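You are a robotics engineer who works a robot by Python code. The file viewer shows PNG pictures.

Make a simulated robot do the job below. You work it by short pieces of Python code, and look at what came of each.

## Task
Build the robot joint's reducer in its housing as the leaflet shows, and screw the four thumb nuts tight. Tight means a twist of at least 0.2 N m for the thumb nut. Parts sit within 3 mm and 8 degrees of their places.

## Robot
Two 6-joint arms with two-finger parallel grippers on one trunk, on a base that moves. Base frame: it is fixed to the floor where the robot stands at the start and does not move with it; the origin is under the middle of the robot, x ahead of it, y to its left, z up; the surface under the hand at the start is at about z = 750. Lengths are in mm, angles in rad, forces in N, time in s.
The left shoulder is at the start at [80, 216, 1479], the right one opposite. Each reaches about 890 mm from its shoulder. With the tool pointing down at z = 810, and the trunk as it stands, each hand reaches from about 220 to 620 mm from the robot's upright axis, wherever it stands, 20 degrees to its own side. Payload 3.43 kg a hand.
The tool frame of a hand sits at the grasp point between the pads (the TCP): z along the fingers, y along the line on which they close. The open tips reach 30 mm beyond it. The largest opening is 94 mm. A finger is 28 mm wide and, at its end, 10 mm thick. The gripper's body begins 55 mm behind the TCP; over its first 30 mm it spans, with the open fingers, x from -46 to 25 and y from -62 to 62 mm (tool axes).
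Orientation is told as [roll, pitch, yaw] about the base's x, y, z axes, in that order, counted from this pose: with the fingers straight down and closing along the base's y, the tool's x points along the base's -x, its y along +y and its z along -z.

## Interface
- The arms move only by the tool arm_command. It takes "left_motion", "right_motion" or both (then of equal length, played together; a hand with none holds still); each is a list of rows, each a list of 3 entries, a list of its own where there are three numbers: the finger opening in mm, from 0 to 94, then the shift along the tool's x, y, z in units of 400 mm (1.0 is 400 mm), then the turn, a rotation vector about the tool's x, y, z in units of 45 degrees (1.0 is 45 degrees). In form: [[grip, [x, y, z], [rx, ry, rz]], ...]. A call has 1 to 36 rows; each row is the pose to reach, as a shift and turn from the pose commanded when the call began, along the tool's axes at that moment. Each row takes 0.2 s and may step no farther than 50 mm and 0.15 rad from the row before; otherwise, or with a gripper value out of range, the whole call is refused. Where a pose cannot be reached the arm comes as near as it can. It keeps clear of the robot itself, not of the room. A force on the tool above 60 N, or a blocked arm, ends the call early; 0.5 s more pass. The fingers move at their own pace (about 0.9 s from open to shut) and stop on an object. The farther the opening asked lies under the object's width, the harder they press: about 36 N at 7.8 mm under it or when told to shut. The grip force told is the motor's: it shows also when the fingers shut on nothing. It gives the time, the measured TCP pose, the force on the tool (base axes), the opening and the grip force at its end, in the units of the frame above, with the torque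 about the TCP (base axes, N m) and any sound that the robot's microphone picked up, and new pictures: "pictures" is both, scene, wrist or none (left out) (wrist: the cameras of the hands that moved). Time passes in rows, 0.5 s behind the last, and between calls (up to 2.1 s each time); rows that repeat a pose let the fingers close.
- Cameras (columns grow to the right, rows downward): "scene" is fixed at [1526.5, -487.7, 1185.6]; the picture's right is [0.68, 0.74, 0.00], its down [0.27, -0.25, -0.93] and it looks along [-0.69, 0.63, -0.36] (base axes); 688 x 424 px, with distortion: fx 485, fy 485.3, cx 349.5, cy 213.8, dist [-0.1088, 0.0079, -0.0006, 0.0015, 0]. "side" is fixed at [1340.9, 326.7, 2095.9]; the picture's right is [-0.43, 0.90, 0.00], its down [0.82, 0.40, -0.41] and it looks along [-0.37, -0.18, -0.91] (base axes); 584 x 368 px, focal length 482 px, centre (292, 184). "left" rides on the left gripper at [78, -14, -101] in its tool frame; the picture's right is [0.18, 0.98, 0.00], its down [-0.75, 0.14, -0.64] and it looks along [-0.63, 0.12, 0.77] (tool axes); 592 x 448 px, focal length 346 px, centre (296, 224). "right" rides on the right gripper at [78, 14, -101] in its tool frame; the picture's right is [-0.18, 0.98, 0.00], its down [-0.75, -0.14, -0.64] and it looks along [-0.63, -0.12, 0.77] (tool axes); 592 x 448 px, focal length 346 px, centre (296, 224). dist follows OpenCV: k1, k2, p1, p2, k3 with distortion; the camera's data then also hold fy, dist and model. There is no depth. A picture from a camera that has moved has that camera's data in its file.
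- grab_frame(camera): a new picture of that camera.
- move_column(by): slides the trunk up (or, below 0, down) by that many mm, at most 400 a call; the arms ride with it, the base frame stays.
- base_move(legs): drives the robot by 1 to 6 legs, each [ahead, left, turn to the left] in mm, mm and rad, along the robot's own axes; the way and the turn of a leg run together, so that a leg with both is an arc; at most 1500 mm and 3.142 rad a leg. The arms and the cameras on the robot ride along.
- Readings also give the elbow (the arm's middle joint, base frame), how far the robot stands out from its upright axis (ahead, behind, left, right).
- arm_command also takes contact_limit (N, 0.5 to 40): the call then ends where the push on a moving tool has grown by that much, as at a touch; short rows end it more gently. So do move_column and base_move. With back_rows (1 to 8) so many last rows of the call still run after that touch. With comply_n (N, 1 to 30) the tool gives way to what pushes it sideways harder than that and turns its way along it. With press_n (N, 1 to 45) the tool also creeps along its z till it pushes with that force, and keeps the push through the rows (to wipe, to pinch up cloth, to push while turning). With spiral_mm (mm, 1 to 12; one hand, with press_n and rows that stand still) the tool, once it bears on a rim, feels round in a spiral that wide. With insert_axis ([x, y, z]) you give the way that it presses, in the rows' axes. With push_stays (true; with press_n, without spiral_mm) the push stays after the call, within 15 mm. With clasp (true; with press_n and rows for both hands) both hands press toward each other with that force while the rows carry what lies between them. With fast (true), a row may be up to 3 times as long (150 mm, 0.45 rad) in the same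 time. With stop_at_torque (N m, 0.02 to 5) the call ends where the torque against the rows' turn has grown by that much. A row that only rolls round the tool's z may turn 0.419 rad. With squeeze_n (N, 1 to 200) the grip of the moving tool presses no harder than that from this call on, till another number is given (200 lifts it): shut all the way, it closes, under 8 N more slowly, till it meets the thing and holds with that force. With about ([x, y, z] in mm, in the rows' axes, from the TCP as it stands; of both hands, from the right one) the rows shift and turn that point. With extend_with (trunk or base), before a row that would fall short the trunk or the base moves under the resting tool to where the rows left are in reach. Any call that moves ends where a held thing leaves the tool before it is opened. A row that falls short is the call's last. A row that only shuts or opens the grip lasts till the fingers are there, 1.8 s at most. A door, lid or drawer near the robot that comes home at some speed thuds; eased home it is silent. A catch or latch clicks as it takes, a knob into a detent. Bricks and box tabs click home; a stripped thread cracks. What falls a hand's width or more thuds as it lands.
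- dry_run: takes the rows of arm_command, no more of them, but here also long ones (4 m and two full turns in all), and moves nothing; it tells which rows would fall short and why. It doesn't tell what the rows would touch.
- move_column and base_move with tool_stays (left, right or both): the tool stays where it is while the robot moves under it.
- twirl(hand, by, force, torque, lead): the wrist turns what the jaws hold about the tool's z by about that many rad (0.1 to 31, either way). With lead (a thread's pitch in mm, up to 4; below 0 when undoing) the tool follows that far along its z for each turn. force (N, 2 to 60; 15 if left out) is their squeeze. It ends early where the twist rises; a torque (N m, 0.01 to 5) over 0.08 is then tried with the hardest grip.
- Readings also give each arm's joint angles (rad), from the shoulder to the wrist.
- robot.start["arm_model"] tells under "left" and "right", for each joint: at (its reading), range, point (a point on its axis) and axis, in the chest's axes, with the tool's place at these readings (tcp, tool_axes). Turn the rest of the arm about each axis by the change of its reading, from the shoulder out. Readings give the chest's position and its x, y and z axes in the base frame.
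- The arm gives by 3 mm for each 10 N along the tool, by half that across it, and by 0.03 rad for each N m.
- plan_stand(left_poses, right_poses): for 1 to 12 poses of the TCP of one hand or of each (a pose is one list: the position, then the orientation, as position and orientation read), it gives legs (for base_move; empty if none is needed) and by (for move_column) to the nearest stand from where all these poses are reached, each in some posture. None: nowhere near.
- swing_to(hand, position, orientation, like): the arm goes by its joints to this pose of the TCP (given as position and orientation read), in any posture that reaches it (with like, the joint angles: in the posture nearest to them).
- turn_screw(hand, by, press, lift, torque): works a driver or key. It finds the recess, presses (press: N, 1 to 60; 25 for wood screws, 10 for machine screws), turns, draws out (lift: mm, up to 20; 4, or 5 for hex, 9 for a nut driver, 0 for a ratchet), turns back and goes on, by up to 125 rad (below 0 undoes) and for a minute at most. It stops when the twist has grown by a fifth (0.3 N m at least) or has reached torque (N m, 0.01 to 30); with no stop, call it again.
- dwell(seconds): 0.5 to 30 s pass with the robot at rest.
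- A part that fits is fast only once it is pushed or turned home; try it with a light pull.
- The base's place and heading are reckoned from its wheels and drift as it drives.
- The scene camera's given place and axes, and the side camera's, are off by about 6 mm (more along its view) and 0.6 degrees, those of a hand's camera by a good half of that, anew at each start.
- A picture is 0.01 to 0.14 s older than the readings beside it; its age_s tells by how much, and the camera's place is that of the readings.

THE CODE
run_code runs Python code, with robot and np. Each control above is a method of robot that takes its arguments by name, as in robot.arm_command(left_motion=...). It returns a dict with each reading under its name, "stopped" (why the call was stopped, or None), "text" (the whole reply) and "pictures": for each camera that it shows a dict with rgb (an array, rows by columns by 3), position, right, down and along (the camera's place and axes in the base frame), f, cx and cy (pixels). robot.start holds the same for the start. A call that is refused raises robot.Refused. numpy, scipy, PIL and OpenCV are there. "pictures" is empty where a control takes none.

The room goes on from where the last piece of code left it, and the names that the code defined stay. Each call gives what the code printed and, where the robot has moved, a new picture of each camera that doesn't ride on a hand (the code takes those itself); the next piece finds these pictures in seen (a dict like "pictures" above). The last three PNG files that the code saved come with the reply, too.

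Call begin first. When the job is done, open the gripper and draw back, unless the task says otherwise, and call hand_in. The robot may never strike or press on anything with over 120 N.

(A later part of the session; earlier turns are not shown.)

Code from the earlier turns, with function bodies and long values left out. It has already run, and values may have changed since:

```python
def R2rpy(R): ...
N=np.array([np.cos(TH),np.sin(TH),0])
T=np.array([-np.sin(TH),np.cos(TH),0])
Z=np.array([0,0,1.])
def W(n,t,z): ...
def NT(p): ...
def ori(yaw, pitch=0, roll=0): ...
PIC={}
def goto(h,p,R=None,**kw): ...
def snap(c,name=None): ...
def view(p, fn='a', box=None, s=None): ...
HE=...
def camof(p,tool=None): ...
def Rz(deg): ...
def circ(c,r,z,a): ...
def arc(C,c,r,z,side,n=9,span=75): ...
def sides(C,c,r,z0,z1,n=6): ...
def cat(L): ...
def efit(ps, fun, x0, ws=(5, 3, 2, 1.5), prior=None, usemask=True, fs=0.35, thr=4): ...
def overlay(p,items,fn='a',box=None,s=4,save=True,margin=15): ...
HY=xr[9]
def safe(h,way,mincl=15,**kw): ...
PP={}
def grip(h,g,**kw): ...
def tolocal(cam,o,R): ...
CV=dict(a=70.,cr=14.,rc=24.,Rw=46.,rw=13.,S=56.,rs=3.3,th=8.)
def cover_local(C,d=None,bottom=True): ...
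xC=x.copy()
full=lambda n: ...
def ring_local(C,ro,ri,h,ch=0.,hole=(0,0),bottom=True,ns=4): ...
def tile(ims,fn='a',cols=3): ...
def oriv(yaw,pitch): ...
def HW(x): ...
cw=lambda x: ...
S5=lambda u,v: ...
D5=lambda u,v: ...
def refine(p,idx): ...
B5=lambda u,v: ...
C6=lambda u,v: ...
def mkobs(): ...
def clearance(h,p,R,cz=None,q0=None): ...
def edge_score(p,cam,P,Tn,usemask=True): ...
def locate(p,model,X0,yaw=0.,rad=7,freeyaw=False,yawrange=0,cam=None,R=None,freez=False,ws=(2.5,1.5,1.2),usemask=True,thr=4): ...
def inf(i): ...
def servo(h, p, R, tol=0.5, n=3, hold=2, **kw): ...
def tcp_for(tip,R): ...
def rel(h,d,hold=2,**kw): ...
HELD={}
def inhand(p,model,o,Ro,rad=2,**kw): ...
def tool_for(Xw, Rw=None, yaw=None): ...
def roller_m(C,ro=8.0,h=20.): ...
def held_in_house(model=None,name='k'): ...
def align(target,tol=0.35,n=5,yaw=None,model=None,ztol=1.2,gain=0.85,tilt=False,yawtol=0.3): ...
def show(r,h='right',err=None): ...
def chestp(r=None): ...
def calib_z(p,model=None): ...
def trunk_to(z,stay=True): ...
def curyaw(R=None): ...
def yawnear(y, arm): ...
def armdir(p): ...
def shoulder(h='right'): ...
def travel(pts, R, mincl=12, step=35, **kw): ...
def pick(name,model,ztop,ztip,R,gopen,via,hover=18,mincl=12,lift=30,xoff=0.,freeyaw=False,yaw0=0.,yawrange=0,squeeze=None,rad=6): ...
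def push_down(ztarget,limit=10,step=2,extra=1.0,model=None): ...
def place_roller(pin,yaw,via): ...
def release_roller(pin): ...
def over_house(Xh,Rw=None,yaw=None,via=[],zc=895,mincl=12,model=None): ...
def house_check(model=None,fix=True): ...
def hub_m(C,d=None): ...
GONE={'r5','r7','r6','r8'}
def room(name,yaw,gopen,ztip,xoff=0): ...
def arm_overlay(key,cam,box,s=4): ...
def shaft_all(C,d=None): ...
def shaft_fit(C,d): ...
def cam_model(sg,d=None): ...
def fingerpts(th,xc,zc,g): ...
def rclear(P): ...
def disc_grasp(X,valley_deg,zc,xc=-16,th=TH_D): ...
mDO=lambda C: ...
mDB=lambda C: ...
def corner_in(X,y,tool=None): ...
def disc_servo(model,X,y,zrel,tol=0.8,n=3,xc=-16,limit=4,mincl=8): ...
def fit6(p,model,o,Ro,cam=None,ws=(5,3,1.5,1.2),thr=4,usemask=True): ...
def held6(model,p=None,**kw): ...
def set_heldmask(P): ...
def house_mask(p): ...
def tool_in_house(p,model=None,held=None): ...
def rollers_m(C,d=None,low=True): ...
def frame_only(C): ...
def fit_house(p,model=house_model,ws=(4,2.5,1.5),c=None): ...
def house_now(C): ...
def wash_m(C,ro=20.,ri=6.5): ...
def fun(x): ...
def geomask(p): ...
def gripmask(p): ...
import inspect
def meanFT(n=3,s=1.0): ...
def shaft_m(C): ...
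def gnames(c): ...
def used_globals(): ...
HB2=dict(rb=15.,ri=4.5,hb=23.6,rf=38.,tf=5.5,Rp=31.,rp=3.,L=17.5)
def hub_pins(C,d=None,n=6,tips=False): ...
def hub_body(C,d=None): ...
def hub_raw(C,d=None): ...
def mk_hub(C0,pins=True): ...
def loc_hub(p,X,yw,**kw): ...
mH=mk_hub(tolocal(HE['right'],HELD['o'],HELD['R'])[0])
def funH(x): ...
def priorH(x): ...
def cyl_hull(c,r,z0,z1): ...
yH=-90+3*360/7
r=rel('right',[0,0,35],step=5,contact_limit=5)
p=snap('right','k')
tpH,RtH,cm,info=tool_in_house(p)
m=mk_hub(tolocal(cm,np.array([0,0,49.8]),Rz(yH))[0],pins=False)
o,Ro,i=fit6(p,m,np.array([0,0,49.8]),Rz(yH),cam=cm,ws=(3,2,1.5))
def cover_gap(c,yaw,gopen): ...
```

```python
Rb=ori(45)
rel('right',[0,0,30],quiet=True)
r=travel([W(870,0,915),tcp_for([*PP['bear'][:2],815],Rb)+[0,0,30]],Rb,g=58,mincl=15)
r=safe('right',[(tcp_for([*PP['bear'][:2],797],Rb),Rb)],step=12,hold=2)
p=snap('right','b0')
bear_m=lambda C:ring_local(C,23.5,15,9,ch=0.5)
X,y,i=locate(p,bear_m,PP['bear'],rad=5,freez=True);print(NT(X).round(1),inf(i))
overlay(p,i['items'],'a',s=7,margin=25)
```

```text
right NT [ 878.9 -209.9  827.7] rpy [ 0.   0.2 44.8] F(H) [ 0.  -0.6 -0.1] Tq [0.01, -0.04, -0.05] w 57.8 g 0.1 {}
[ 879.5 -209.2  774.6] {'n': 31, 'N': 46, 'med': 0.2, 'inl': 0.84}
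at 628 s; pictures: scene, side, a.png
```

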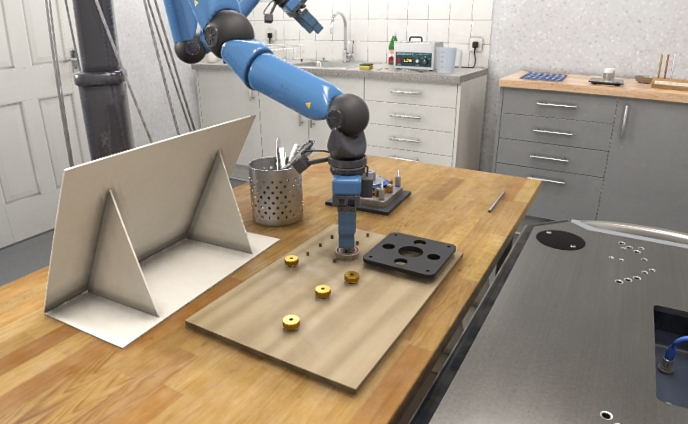

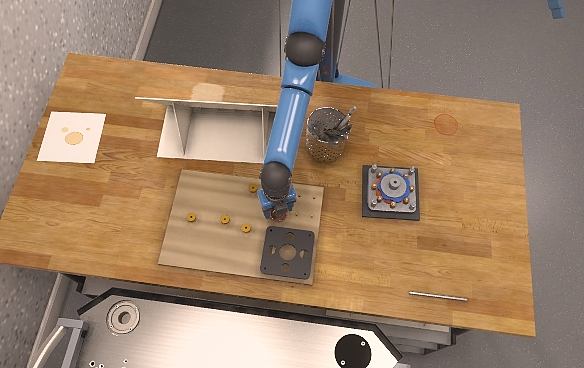

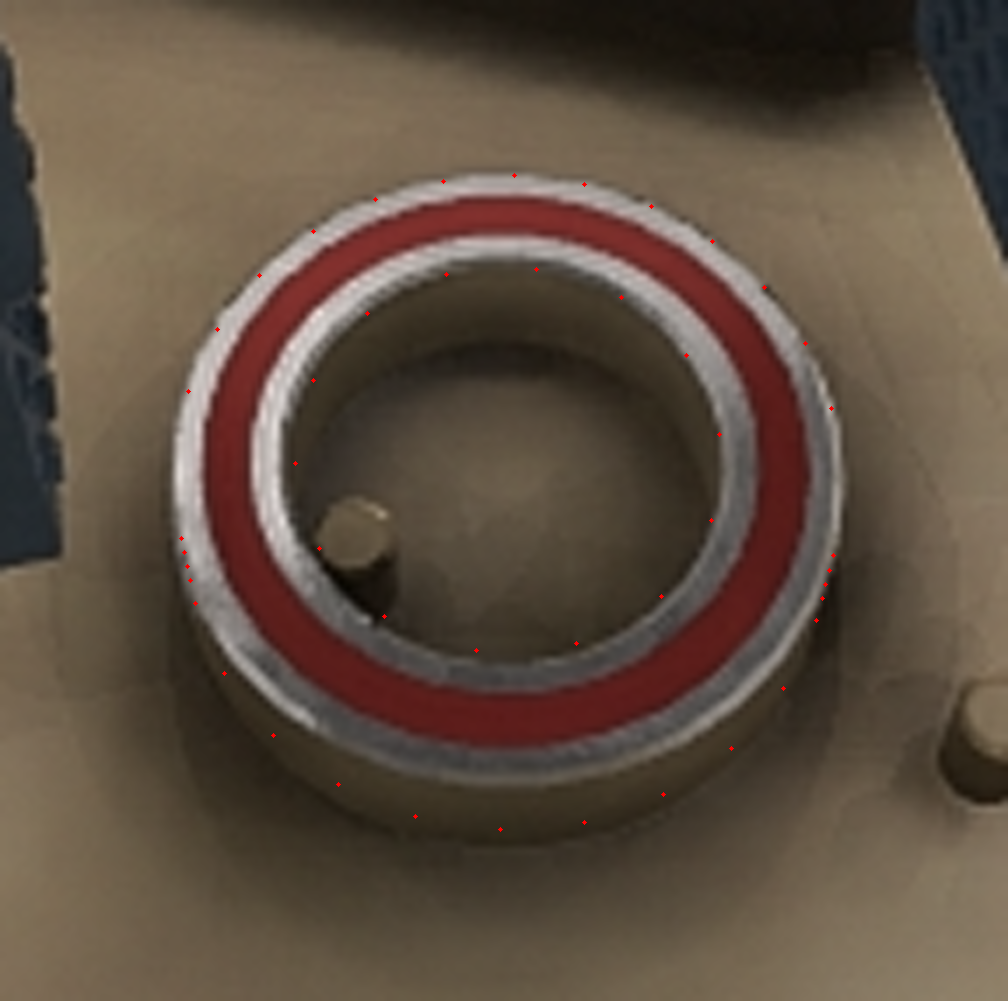

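```python
BR=dict(ro=23.5,s1=21.2,s0=17.7,ri=15.6,h=12.)
def bear_m(C,d=None):
    d=d or BR;c=np.zeros(2)
    return cat([circ(c,d['s1'],0.,full(30)),circ(c,d['s0'],0.,full(26)),arc(C,c,d['ro']-.15,-.25,'far',13,80),arc(C,c,d['ri'],0.,'near',9,70),sides(C,c,d['ro'],-d['h']*.9,-d['h']*.15,4),arc(C,c,d['ro'],-d['h'],'near',11,70),arc(C,c,15.1,-d['h'],'far',7,45)])
r=safe('right',[(tcp_for([*PP['bear'][:2],803],Rb)+Rb@[38,0,0],Rb)],step=15,hold=2,quiet=True)
p=snap('right','b1')
psB=[PIC['b0'],PIC['b1']];X0s=[locate(q_,bear_m,W(879.5,-209.2,775),rad=1.4,freez=True,thr=3)[0] for q_ in psB]
keys=['s1','s0','ri','h']
def funB(x):
    d=dict(BR);d.update({k:BR[k]+v for k,v in zip(keys,x[:4])});out=[]
    for j,q_ in enumerate(psB):
        cm=tolocal(camof(q_),X0s[j]+x[4+3*j:7+3*j],np.eye(3));out.append((cm,*bear_m(cm[0],d)))
    return out
x,info=efit(psB,funB,np.zeros(10),ws=(2.5,1.5,1.2),prior=lambda x:x*0.05,thr=2.5);print({k:round(BR[k]+v,2) for k,v in zip(keys,x)},inf(info),[NT(a).round(2) for a in np.array(X0s)+x[4:].reshape(-1,3)])
its=funB(x);BR.update({k:BR[k]+v for k,v in zip(keys,x)});Xb=(np.array(X0s)+x[4:].reshape(-1,3)).mean(0)
tile([overlay(q_,[it],s=6,margin=12,save=False) for q_,it in zip(psB,its)],'a',2)
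```

```text
{'s1': np.float64(21.39), 's0': np.float64(17.82), 'ri': np.float64(15.73), 'h': np.float64(11.97)} {'n': 197, 'N': 208, 'med': 0.16, 'inl': 0.95} [array([ 879.58, -208.99,  774.46]), array([ 880.12, -209.66,  774.79])]
at 629 s; pictures: scene, side, a.png
```

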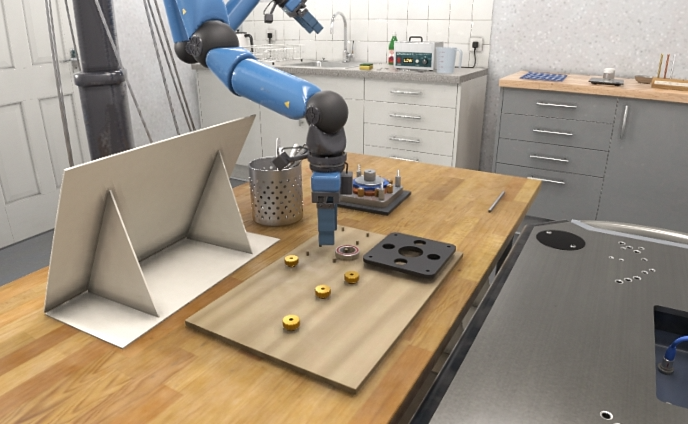

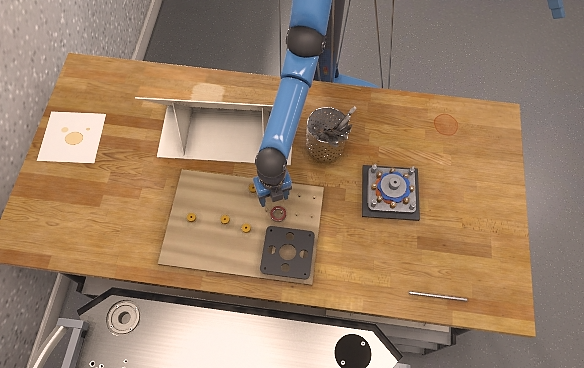

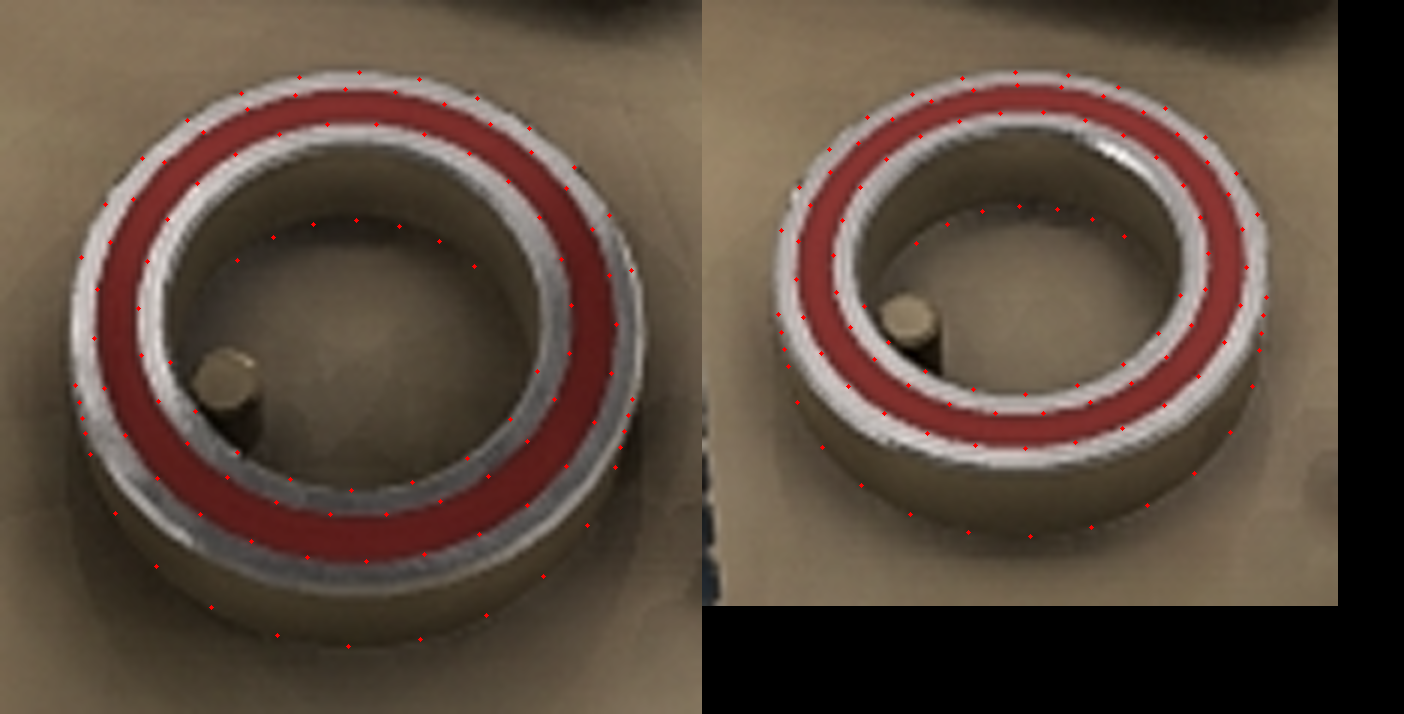

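```python
def servo_on(model,Xw,R,oT,hover=20,tol=0.5,g=None,mincl=12,n=3,lrad=3,**lkw):
    safe('right',[(Xw-R@oT+[0,0,hover],R)],step=12,hold=2,quiet=True,mincl=mincl,**({'g':g} if g else {}))
    p=snap('right','s0');X,y,i=locate(p,model,Xw,rad=lrad,freez=True,thr=3,**lkw);print(' hover',NT(X).round(1),inf(i));assert i['inl']>0.7 and i['n']>0.5*i['N']
    fe=p['fk'][0]-p['cmd'][0]
    r=safe('right',[(X-R@oT-0.7*fe+[0,0,1],R)],step=4,hold=2,contact_limit=4,quiet=True,mincl=mincl);assert not r['stopped']
    for it in range(n+1):
        p=snap('right','s1');X,y,i=locate(p,model,X,rad=1.4,freez=True,thr=3,**lkw);tp,Rt=p['fk'];o=Rt.T@(X-tp);d=o-oT;print(' o',o.round(2),inf(i))
        if (abs(d[1])<tol and abs(d[0])<2*tol and abs(d[2])<2*tol) or it==n: break
        r=rel('right',Rt@d*0.7,step=2,contact_limit=4,quiet=True);assert not r['stopped']
    return o,Rt.T@Rz(y),i,p
o,Ro,i,p=servo_on(bear_m,Xb,Rb,np.array([0,-0.2,21.]),g=56)
HELD.update(o=o,R=Ro);im0=overlay(p,i['items'],s=4,margin=25,save=False)
r=grip('right',0);show(r)
r=rel('right',[0,0,14],step=2,contact_limit=8);print(r['stopped'])
r=rel('right',[0,0,25],step=8);GONE.add('bear')
i=held6(bear_m,ws=(3,2,1.5,1.2),thr=3)
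tile([im0,overlay(PIC['k'],i['items'],s=4,margin=25,save=False)],'a',2)
```

```text
hover [ 880.2 -209.9  775.8] {'n': 99, 'N': 104, 'med': 0.14, 'inl': 0.92}
 o [ 0.37  0.01 23.65] {'n': 96, 'N': 104, 'med': 0.19, 'inl': 0.93}
 o [-0.09 -0.86 21.37] {'n': 97, 'N': 104, 'med': 0.21, 'inl': 0.94}
 o [ 0.11  0.2  20.95] {'n': 97, 'N': 104, 'med': 0.19, 'inl': 0.96}
right NT [ 880.5 -209.3  796.4] rpy [ 0.  -0.2 44.9] F(H) [-0.  -0.1  0.7] Tq [-0.03, 0.0, 0.02] w 45.7 g 35.8 {}
right NT [ 881.  -211.2  811.3] rpy [ 0.  -0.2 44.8] F(H) [-0.2  0.1 -0.9] Tq [-0.01, 0.02, 0.0] w 45.7 g 36.3 {}
None
right NT [ 879.2 -209.1  835.5] rpy [ 0.2  0.  44.8] F(H) [-0.5  0.1 -0.8] Tq [0.06, 0.01, -0.01] w 45.7 g 36.0 {}
 in hand [ 0.64 -0.26 20.62] turned [-0.01 -0.48 -0.55] corner [-9.49 -9.45 -9.34] {'n': 85, 'N': 104, 'med': 0.17, 'inl': 0.96}
at 638 s; pictures: scene, side, a.png
```

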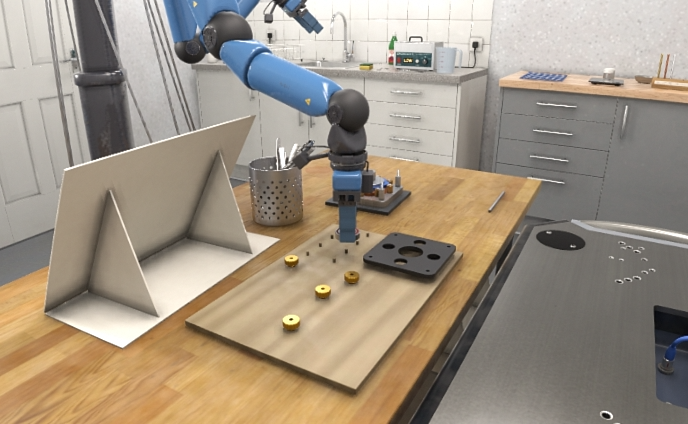

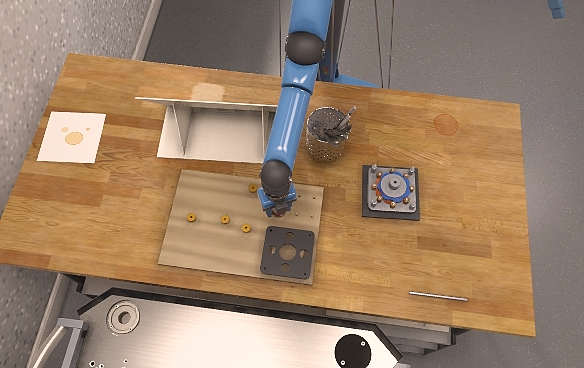

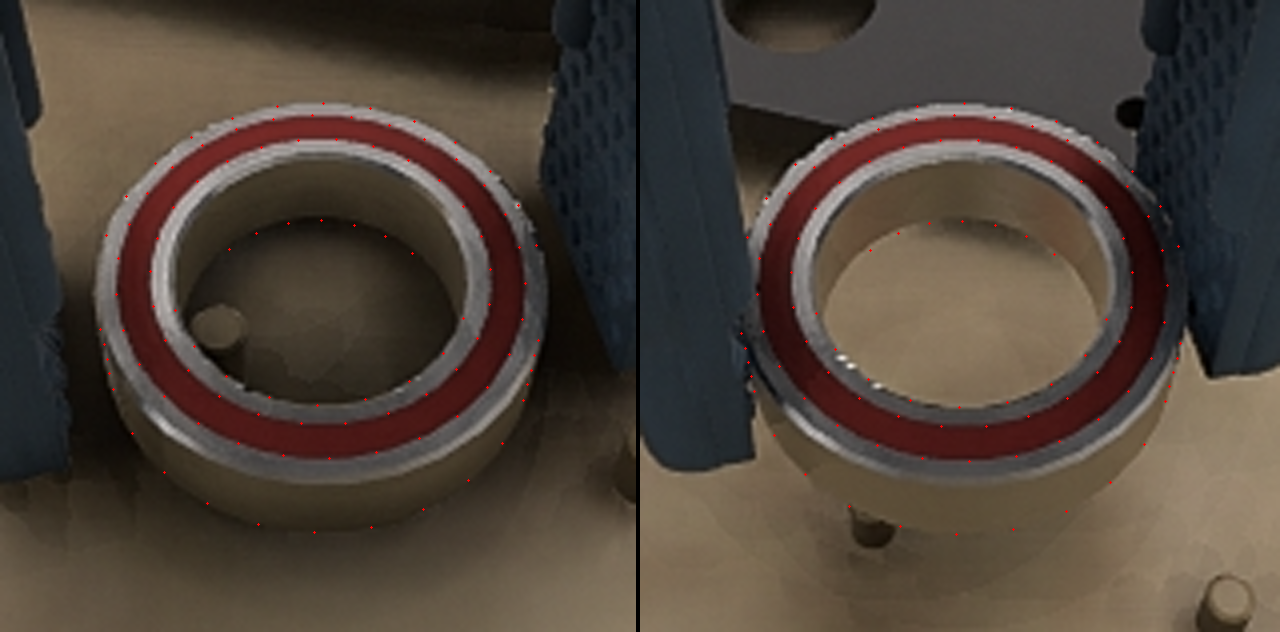

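```python
o,Ro2,i=inhand(PIC['k'],bear_m,np.array([0.2,-0.2,21.0]),Ro,rad=0,freez=True,thr=3);print(o.round(2),inf(i));HELD.update(o=o,R=Ro)
set_heldmask([cyl_hull([0,0],23.5,0,-12)])
tp,R=tool_for(HW([0,0,100]),None,yaw=20);print(R2rpy(R))
r=travel([W(879,-200,900),W(880,-20,915),tp+[0,0,5]],R,mincl=12)
r=goto('right',tp,R,hold=2,quiet=True);house_check()
X,Ro,info,p=held_in_house();print(X.round(2),inf(info));cm=p['cmH']
m=mk_hub(tolocal(cm,np.array([0,0,49.7]),np.eye(3))[0],pins=False)
p['mask']=p['maskH'];Xh,y,i=locate(p,m,[0,0,49.7],rad=0,cam=cm,freez=True,thr=3);p['mask']=p['mask0'];print('hub',Xh.round(2),inf(i))
overlay(p,[(cm,*house_now(cm[0]))]+i['items'],'a',s=2,box=(0,0,592,448))
```

```text
[ 0.33 -0.38 21.04] {'n': 83, 'N': 104, 'med': 0.18, 'inl': 0.9}
[ 0.    -0.003  0.349]
 house check [-0.1 -1.1 -2.1] {'n': 184, 'N': 428, 'med': 0.31, 'inl': 0.78}
[ 0.34 -0.05 97.39] {'n': 184, 'N': 428, 'med': 0.31, 'inl': 0.76}
hub [ 0.89 -0.34 48.37] {'n': 35, 'N': 84, 'med': 0.32, 'inl': 0.89}
at 642 s; pictures: scene, side, a.png
```

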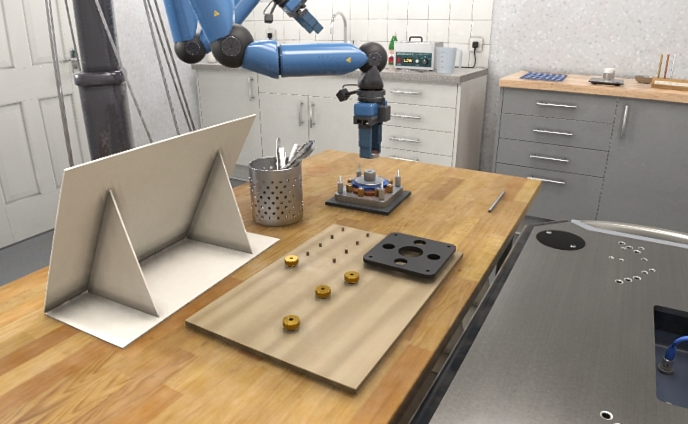

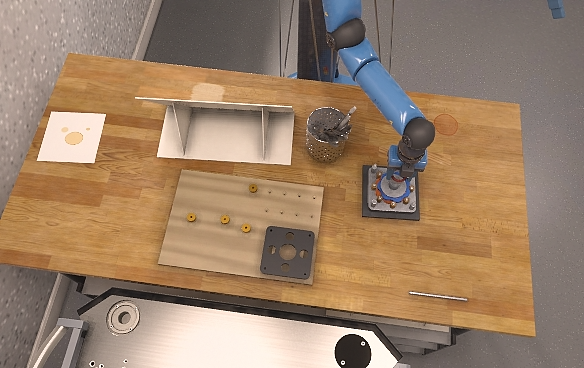

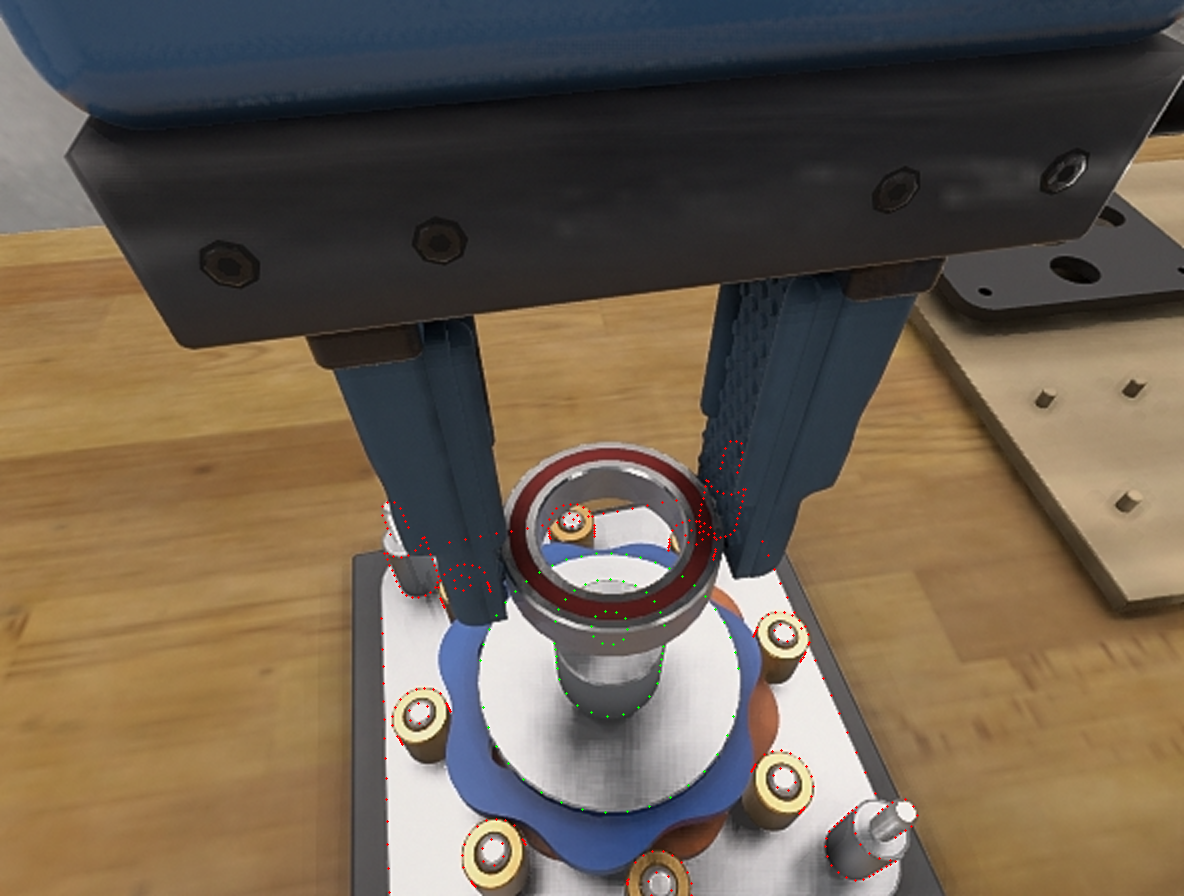

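```python
r=rel('right',[0,0,-30],step=5,contact_limit=4,quiet=True);assert not r['stopped']
align([0,0,64],tol=0.35,gain=0.55,n=5,tilt=False)
def boss_top(C):
    c=np.zeros(2);return cat([circ(c,HB2['ri'],0.,full(14)),arc(C,c,HB2['rb']-.3,-.2,'far',15,60)])
p=PIC['k'];cm=p['cmH']
Xh,y,i=locate(p,boss_top,[0,0,49.6],rad=0,cam=cm,usemask=False,thr=3,ws=(2,1.5,1.2));print('boss',Xh.round(2),inf(i))
m=mk_hub(tolocal(cm,np.array([0,0,49.7]),np.eye(3))[0],pins=False)
p['mask']=p['maskH'];Xh2,y,i2=locate(p,m,[0,0,49.6],rad=0,cam=cm,thr=3);p['mask']=p['mask0'];print('flange',Xh2.round(2),inf(i2))
cb=tolocal(HE['right'],HELD['o'],HELD['R'])
overlay(p,i['items']+i2['items']+[(cb,*bear_m(cb[0]))],'a',s=5,margin=10)
```

```text
e [-0.84 -0.62 -5.03] eyaw 0.00 tilt [-0.35  0.  ] {'n': 184, 'N': 428, 'med': 0.31, 'inl': 0.75}
  e [ 0.22 -0.38  0.38] eyaw 0.00 tilt [-0.3   0.02] {'n': 178, 'N': 428, 'med': 0.28, 'inl': 0.74}
  e [-0.51  0.22 -0.71] eyaw 0.00 tilt [-0.16 -0.04] {'n': 173, 'N': 428, 'med': 0.28, 'inl': 0.79}
  e [ 0.61 -0.34 -0.11] eyaw 0.00 tilt [-0.26 -0.  ] {'n': 178, 'N': 428, 'med': 0.26, 'inl': 0.77}
  e [-0.08  0.54 -0.29] eyaw 0.00 tilt [-0.18 -0.06] {'n': 179, 'N': 428, 'med': 0.26, 'inl': 0.77}
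  e [-0.04  0.45 -0.27] eyaw 0.00 tilt [-0.15 -0.04] {'n': 177, 'N': 428, 'med': 0.3, 'inl': 0.73}
boss [-0.26 -0.21 49.6 ] {'n': 28, 'N': 29, 'med': 0.19, 'inl': 1.0}
flange [-0.25 -0.14 49.6 ] {'n': 21, 'N': 84, 'med': 0.15, 'inl': 0.86}
at 648 s; pictures: scene, side, a.png
```

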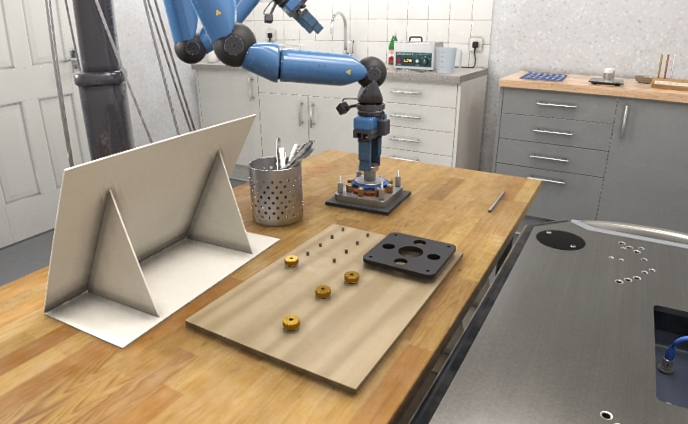

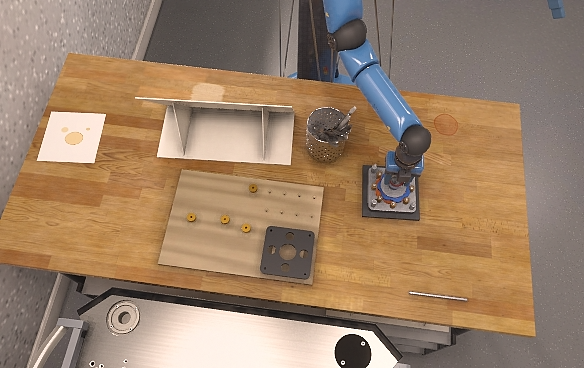

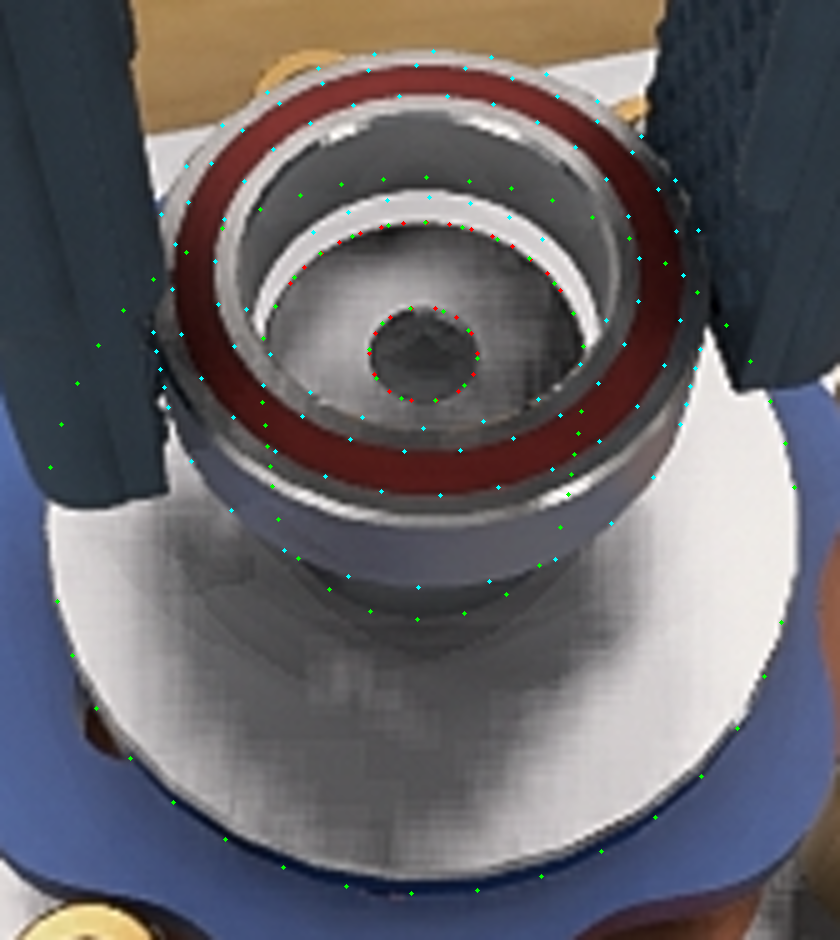

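```python
X,r=push_down(54,limit=5,extra=0,step=0.7);print(r['stopped'])
held6(bear_m,PIC['k'],ws=(3,2,1.5,1.2),thr=3)
view(PIC['k'],'a',(200,200,420,420),4)
```

```text
right NT [760.9 116.6 855.4] rpy [ 0.1 -0.4 19.9] F(H) [ 2.5 -1.3  0.3] Tq [-0.01, -0.09, 0.01] w 45.7 g 36.3 {}
 now [ 0.13 -0.57 53.41] {'n': 200, 'N': 428, 'med': 0.33, 'inl': 0.77}
None
 in hand [ 0.46 -0.28 20.84] turned [ 0.01 -0.34 -1.56] corner [-9.43 -9.73 -9.14] {'n': 85, 'N': 104, 'med': 0.17, 'inl': 0.96}
at 651 s; pictures: scene, side, a.png
```

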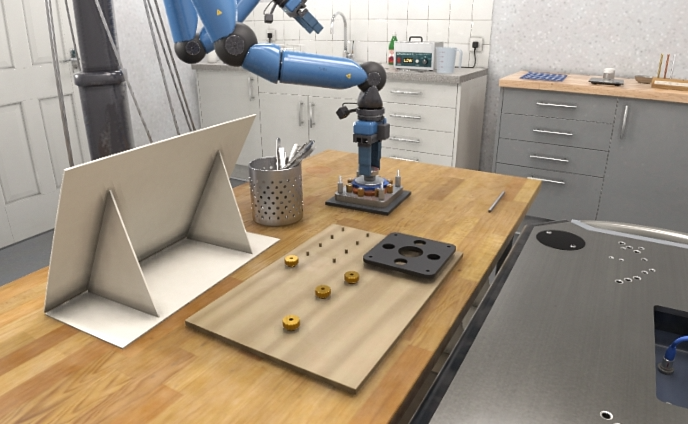

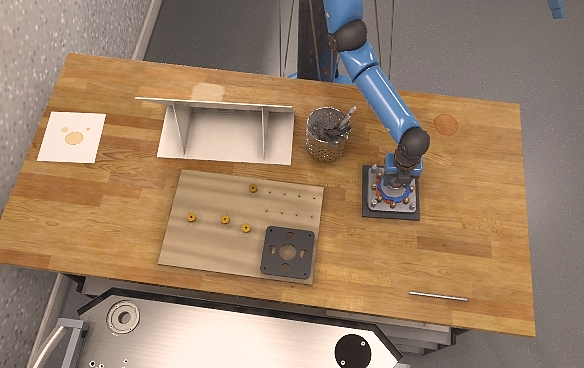

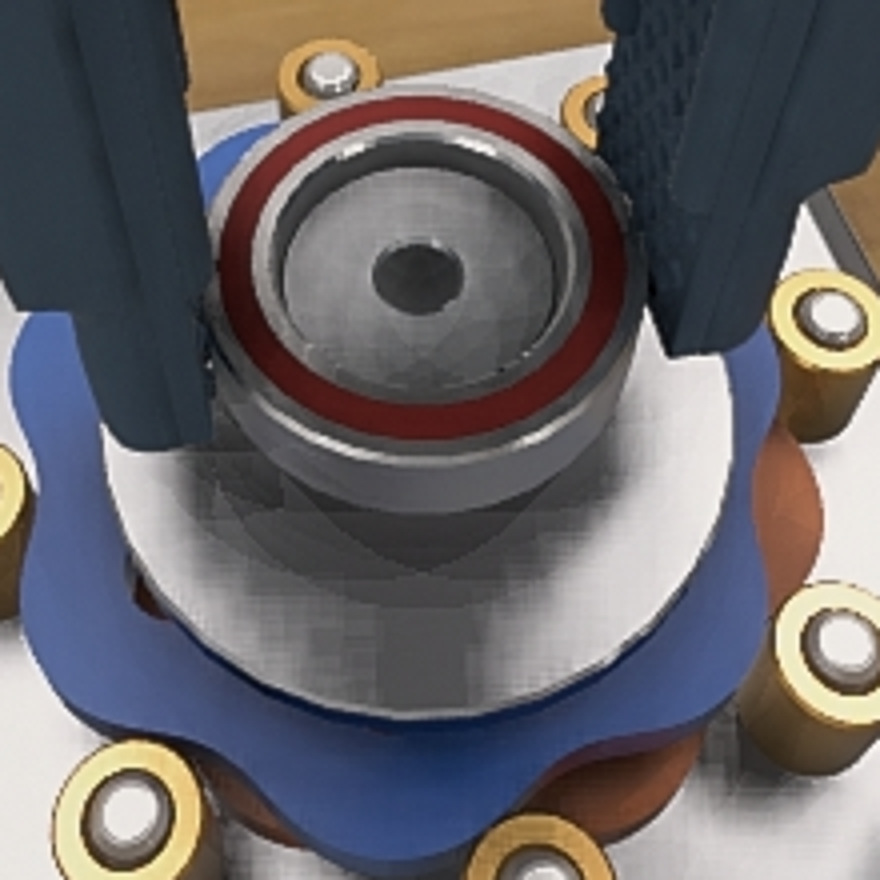

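```python
r=rel('right',Rz(HY)@[0.4,-0.2,0],quiet=True)
X,r=push_down(36.5,limit=6,extra=0,step=1.0);print(r['stopped'])
view(PIC['k'],'a',(200,200,420,420),4)
```

```text
right NT [762.3 116.9 839.4] rpy [ 0.1 -0.3 19.9] F(H) [-0.6 -1.5 -0.9] Tq [0.0, -0.02, -0.01] w 45.7 g 36.0 {}
 now [ 0.66  0.4  37.62] {'n': 223, 'N': 428, 'med': 0.33, 'inl': 0.7}
None
at 656 s; pictures: scene, side, a.png
```

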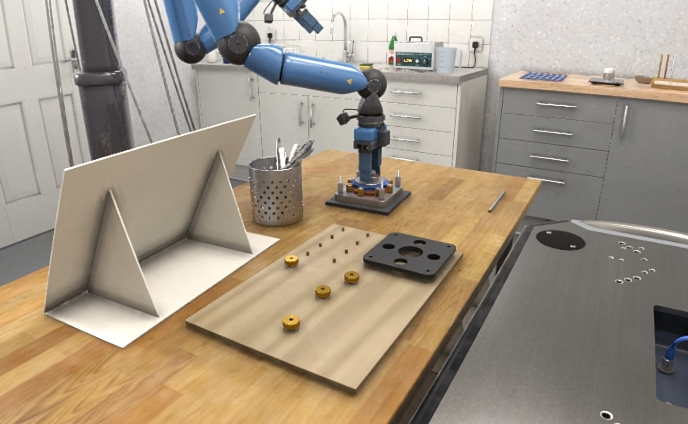

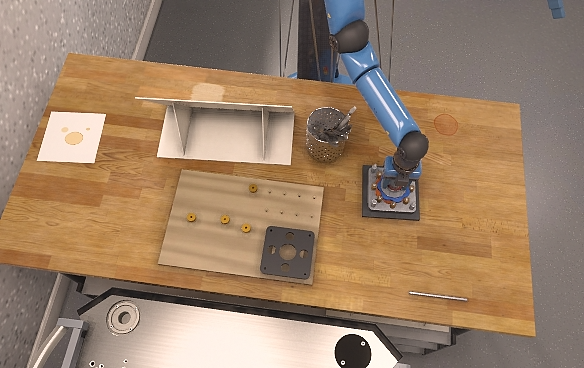

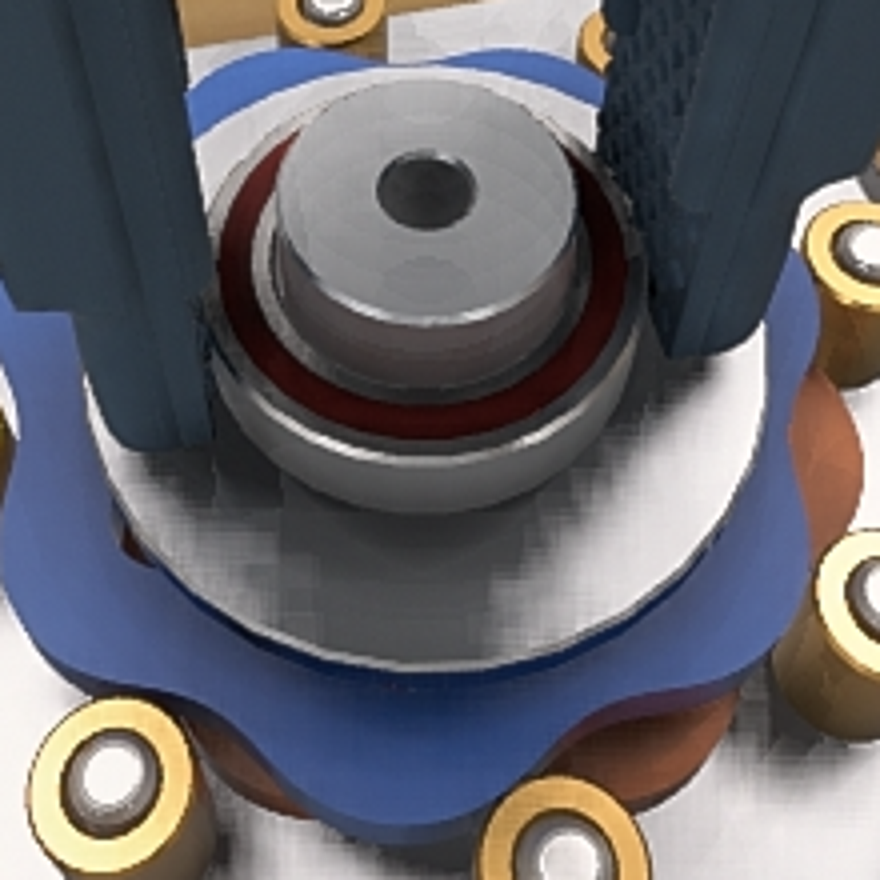

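```python
r=rel('right',[0,0,-3],step=0.5,hold=1,contact_limit=5);print(r['stopped'])
X,Ro,info,p=held_in_house();print(X.round(2))
r=grip('right',60);set_heldmask(None)
r=rel('right',[0,0,45],step=6,contact_limit=5);assert not r['stopped']
p=snap('right','k');tpH,RtH,cm,info=tool_in_house(p);print(inf(info))
o,Ro,i=fit6(p,bear_m,np.array([0,0,37.6]),np.eye(3),cam=cm,ws=(3,2,1.5));print(o.round(2),np.degrees(np.cross(Ro[:,2],Z)).round(2),inf(i))
Xh,y,i=locate(p,boss_top,[0,0,49.6],rad=0,cam=cm,usemask=False,thr=3,ws=(2,1.5,1.2));print('boss',Xh.round(2),inf(i))
view(p,'a',(130,150,530,448),3)
```

```text
right NT [762.  116.7 838.1] rpy [ 0.  -0.2 19.9] F(H) [ 0.3  0.1 -0.6] Tq [-0.04, 0.0, -0.01] w 45.7 g 36.0 {'stopped': 'stopped in row 7 (right hand'}
stopped in row 7 (right hand): the force on the tool changed by as much as was asked; the commanded pose now lies on the row's line, as far along as the tool got
[ 0.67  0.41 36.67]
right NT [761.2 117.6 881.8] rpy [ 0.1 -0.3 19.9] F(H) [-0.1 -0.2  0. ] Tq [0.03, -0.03, -0.02] w 59.6 g 0.1 {}
{'n': 256, 'N': 428, 'med': 0.29, 'inl': 0.79}
[-0.03  0.52 37.34] [-0.15  0.91  0.  ] {'n': 89, 'N': 104, 'med': 0.18, 'inl': 0.92}
boss [-0.45  0.33 49.6 ] {'n': 29, 'N': 29, 'med': 0.2, 'inl': 0.93}
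at 661 s; pictures: scene, side, a.png
```

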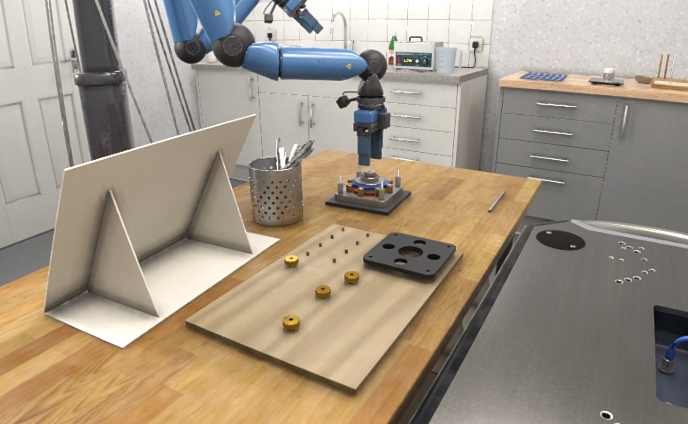

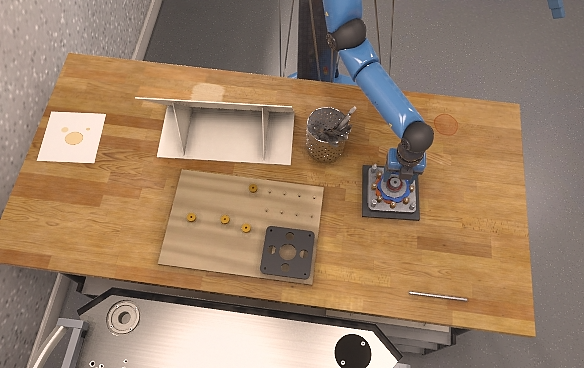

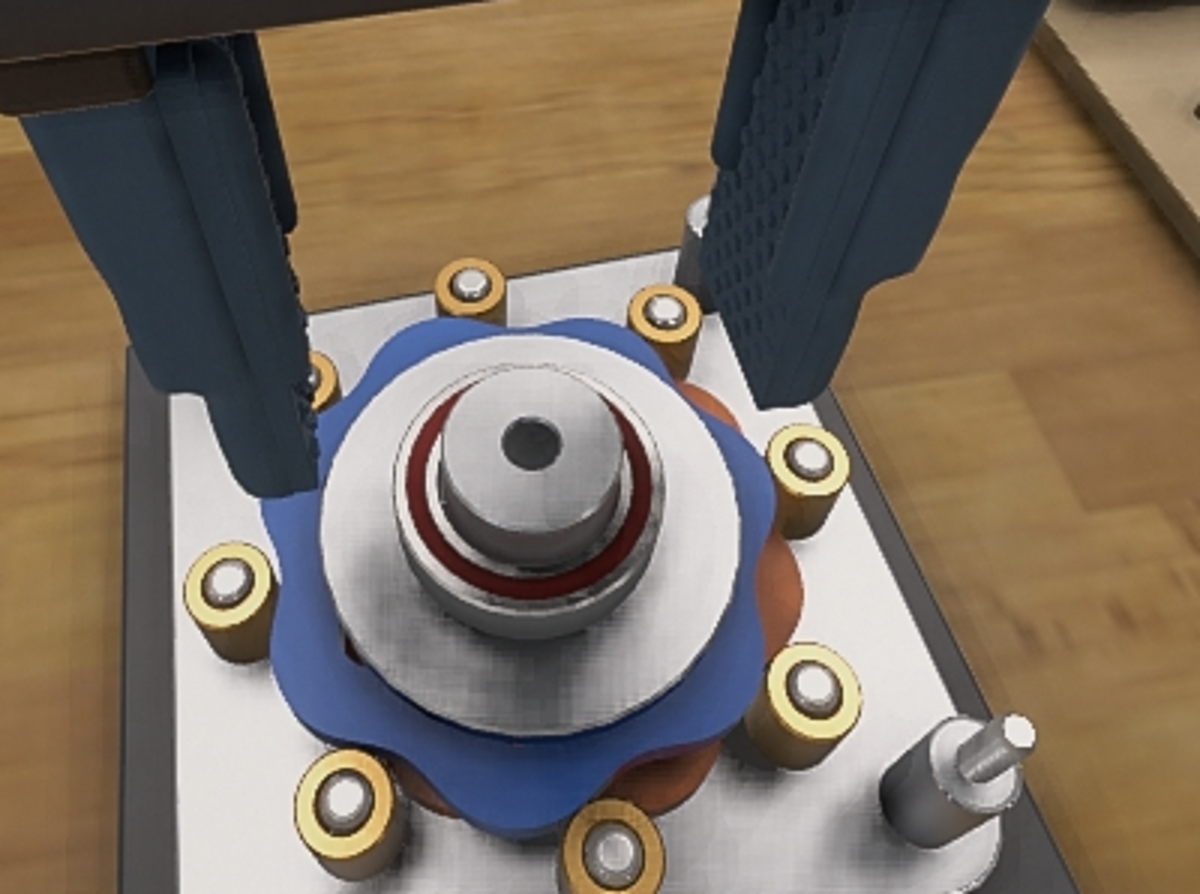

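```python
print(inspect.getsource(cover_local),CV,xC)
Cc=W(991.5,-166,780)
def ikbest(tp,R,cz):
    best=None
    for q0 in ([0.5,0.6,0,0.9,0,-1.2,0.],[0.5,0.6,0,0.9,0.6,-1.2,-2.],[0.5,0.6,0,0.9,-0.6,-1.2,2.],[0.5,0.6,0,0.9,0.6,-1.2,2.],[0.5,0.6,0,0.9,-0.6,-1.2,-2.]):
        e,c,q=clearance('right',tp,R,cz,np.array(q0))
        if best is None or e<best[0]-0.05: best=(e,c,q)
    return best
for nm,C_,y0 in (('tray',Cc,18.1),('house',HW([0,0,34.7]),HY)):
  for pitch in (-45,45):
    for k in range(4):
        yaw=y0+90*k;Rr=ori(yaw,pitch);tp=C_+[0,0,-4]-Rr@[14*np.sign(pitch),0,30];out=[]
        for cz in (1480,1420,1360,1300):
            e,c,q=ikbest(tp,Rr,cz);out.append((cz,float(e),min(c.values()),min(c,key=c.get)))
            if e<0.5: qq=q
        print(nm,pitch,round(yaw),'fingers to',(Rr[:,2]@N).round(1),(Rr[:,2]@T).round(1),out,q.round(1))
```

```text
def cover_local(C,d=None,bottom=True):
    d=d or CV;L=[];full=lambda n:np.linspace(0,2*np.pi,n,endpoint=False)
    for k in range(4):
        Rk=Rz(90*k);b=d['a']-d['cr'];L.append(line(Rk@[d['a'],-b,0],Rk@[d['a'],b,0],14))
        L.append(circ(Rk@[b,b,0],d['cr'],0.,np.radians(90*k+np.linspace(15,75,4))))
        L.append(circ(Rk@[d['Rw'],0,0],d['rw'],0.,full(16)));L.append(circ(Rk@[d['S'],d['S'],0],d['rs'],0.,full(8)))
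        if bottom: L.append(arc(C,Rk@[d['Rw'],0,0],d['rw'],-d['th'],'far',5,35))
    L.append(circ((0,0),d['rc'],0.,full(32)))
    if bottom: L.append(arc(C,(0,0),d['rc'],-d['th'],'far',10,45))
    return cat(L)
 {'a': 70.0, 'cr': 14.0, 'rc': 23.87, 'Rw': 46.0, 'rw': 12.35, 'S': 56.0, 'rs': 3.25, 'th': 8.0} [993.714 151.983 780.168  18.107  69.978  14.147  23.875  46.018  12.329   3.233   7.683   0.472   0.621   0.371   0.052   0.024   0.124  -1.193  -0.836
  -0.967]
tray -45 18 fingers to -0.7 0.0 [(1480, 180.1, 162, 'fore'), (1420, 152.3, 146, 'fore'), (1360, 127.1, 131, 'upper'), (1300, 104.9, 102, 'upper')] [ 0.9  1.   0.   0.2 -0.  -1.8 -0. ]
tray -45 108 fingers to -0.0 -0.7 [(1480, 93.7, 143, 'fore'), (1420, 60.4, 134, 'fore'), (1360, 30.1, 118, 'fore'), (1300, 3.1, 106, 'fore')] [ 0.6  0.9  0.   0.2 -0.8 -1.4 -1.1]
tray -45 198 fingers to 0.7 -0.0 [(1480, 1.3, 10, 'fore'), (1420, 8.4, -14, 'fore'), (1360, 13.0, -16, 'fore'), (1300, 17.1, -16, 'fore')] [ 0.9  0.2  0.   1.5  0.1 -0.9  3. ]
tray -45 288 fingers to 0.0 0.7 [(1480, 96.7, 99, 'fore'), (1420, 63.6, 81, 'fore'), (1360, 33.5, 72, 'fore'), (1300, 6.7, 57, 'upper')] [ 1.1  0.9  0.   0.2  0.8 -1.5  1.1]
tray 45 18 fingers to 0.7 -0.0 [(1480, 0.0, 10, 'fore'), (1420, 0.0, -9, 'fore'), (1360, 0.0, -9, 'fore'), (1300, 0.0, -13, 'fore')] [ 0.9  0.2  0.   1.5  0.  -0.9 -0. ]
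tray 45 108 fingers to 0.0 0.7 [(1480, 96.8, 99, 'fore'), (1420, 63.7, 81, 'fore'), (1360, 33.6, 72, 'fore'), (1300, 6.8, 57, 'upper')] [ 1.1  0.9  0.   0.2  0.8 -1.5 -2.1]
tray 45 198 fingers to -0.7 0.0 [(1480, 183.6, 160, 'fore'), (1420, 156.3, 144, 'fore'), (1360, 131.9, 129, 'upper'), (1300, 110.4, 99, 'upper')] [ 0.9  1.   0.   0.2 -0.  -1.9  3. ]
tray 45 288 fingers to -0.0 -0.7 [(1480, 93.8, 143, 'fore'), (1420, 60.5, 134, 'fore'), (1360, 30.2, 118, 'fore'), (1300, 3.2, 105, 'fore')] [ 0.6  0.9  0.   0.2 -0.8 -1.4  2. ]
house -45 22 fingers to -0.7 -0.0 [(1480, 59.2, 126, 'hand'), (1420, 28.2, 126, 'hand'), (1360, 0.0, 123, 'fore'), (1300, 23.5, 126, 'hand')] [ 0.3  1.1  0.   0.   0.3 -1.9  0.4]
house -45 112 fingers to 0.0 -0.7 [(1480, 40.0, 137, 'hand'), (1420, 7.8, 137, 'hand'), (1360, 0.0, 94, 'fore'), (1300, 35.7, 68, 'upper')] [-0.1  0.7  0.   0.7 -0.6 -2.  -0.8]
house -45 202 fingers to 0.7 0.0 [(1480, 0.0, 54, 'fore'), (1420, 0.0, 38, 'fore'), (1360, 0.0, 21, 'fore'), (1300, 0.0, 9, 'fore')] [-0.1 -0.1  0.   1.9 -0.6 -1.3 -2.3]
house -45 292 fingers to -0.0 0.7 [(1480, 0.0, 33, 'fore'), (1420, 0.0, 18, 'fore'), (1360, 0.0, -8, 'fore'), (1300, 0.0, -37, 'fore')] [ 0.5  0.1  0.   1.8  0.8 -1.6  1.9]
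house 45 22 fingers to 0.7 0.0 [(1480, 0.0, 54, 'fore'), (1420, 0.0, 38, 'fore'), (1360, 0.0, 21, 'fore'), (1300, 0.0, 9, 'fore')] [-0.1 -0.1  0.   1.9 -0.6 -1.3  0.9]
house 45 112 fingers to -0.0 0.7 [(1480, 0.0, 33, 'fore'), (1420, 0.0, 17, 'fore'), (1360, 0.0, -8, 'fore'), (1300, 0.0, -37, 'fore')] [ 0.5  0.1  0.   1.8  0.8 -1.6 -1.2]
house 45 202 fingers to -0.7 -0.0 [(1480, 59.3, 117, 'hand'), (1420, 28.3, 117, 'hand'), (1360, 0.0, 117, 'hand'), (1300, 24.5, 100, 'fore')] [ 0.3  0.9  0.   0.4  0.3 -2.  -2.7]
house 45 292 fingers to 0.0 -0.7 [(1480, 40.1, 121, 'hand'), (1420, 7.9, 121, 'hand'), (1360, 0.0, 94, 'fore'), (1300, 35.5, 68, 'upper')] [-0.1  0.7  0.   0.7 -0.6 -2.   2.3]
at 661 s; pictures: none, as the robot has not moved
```

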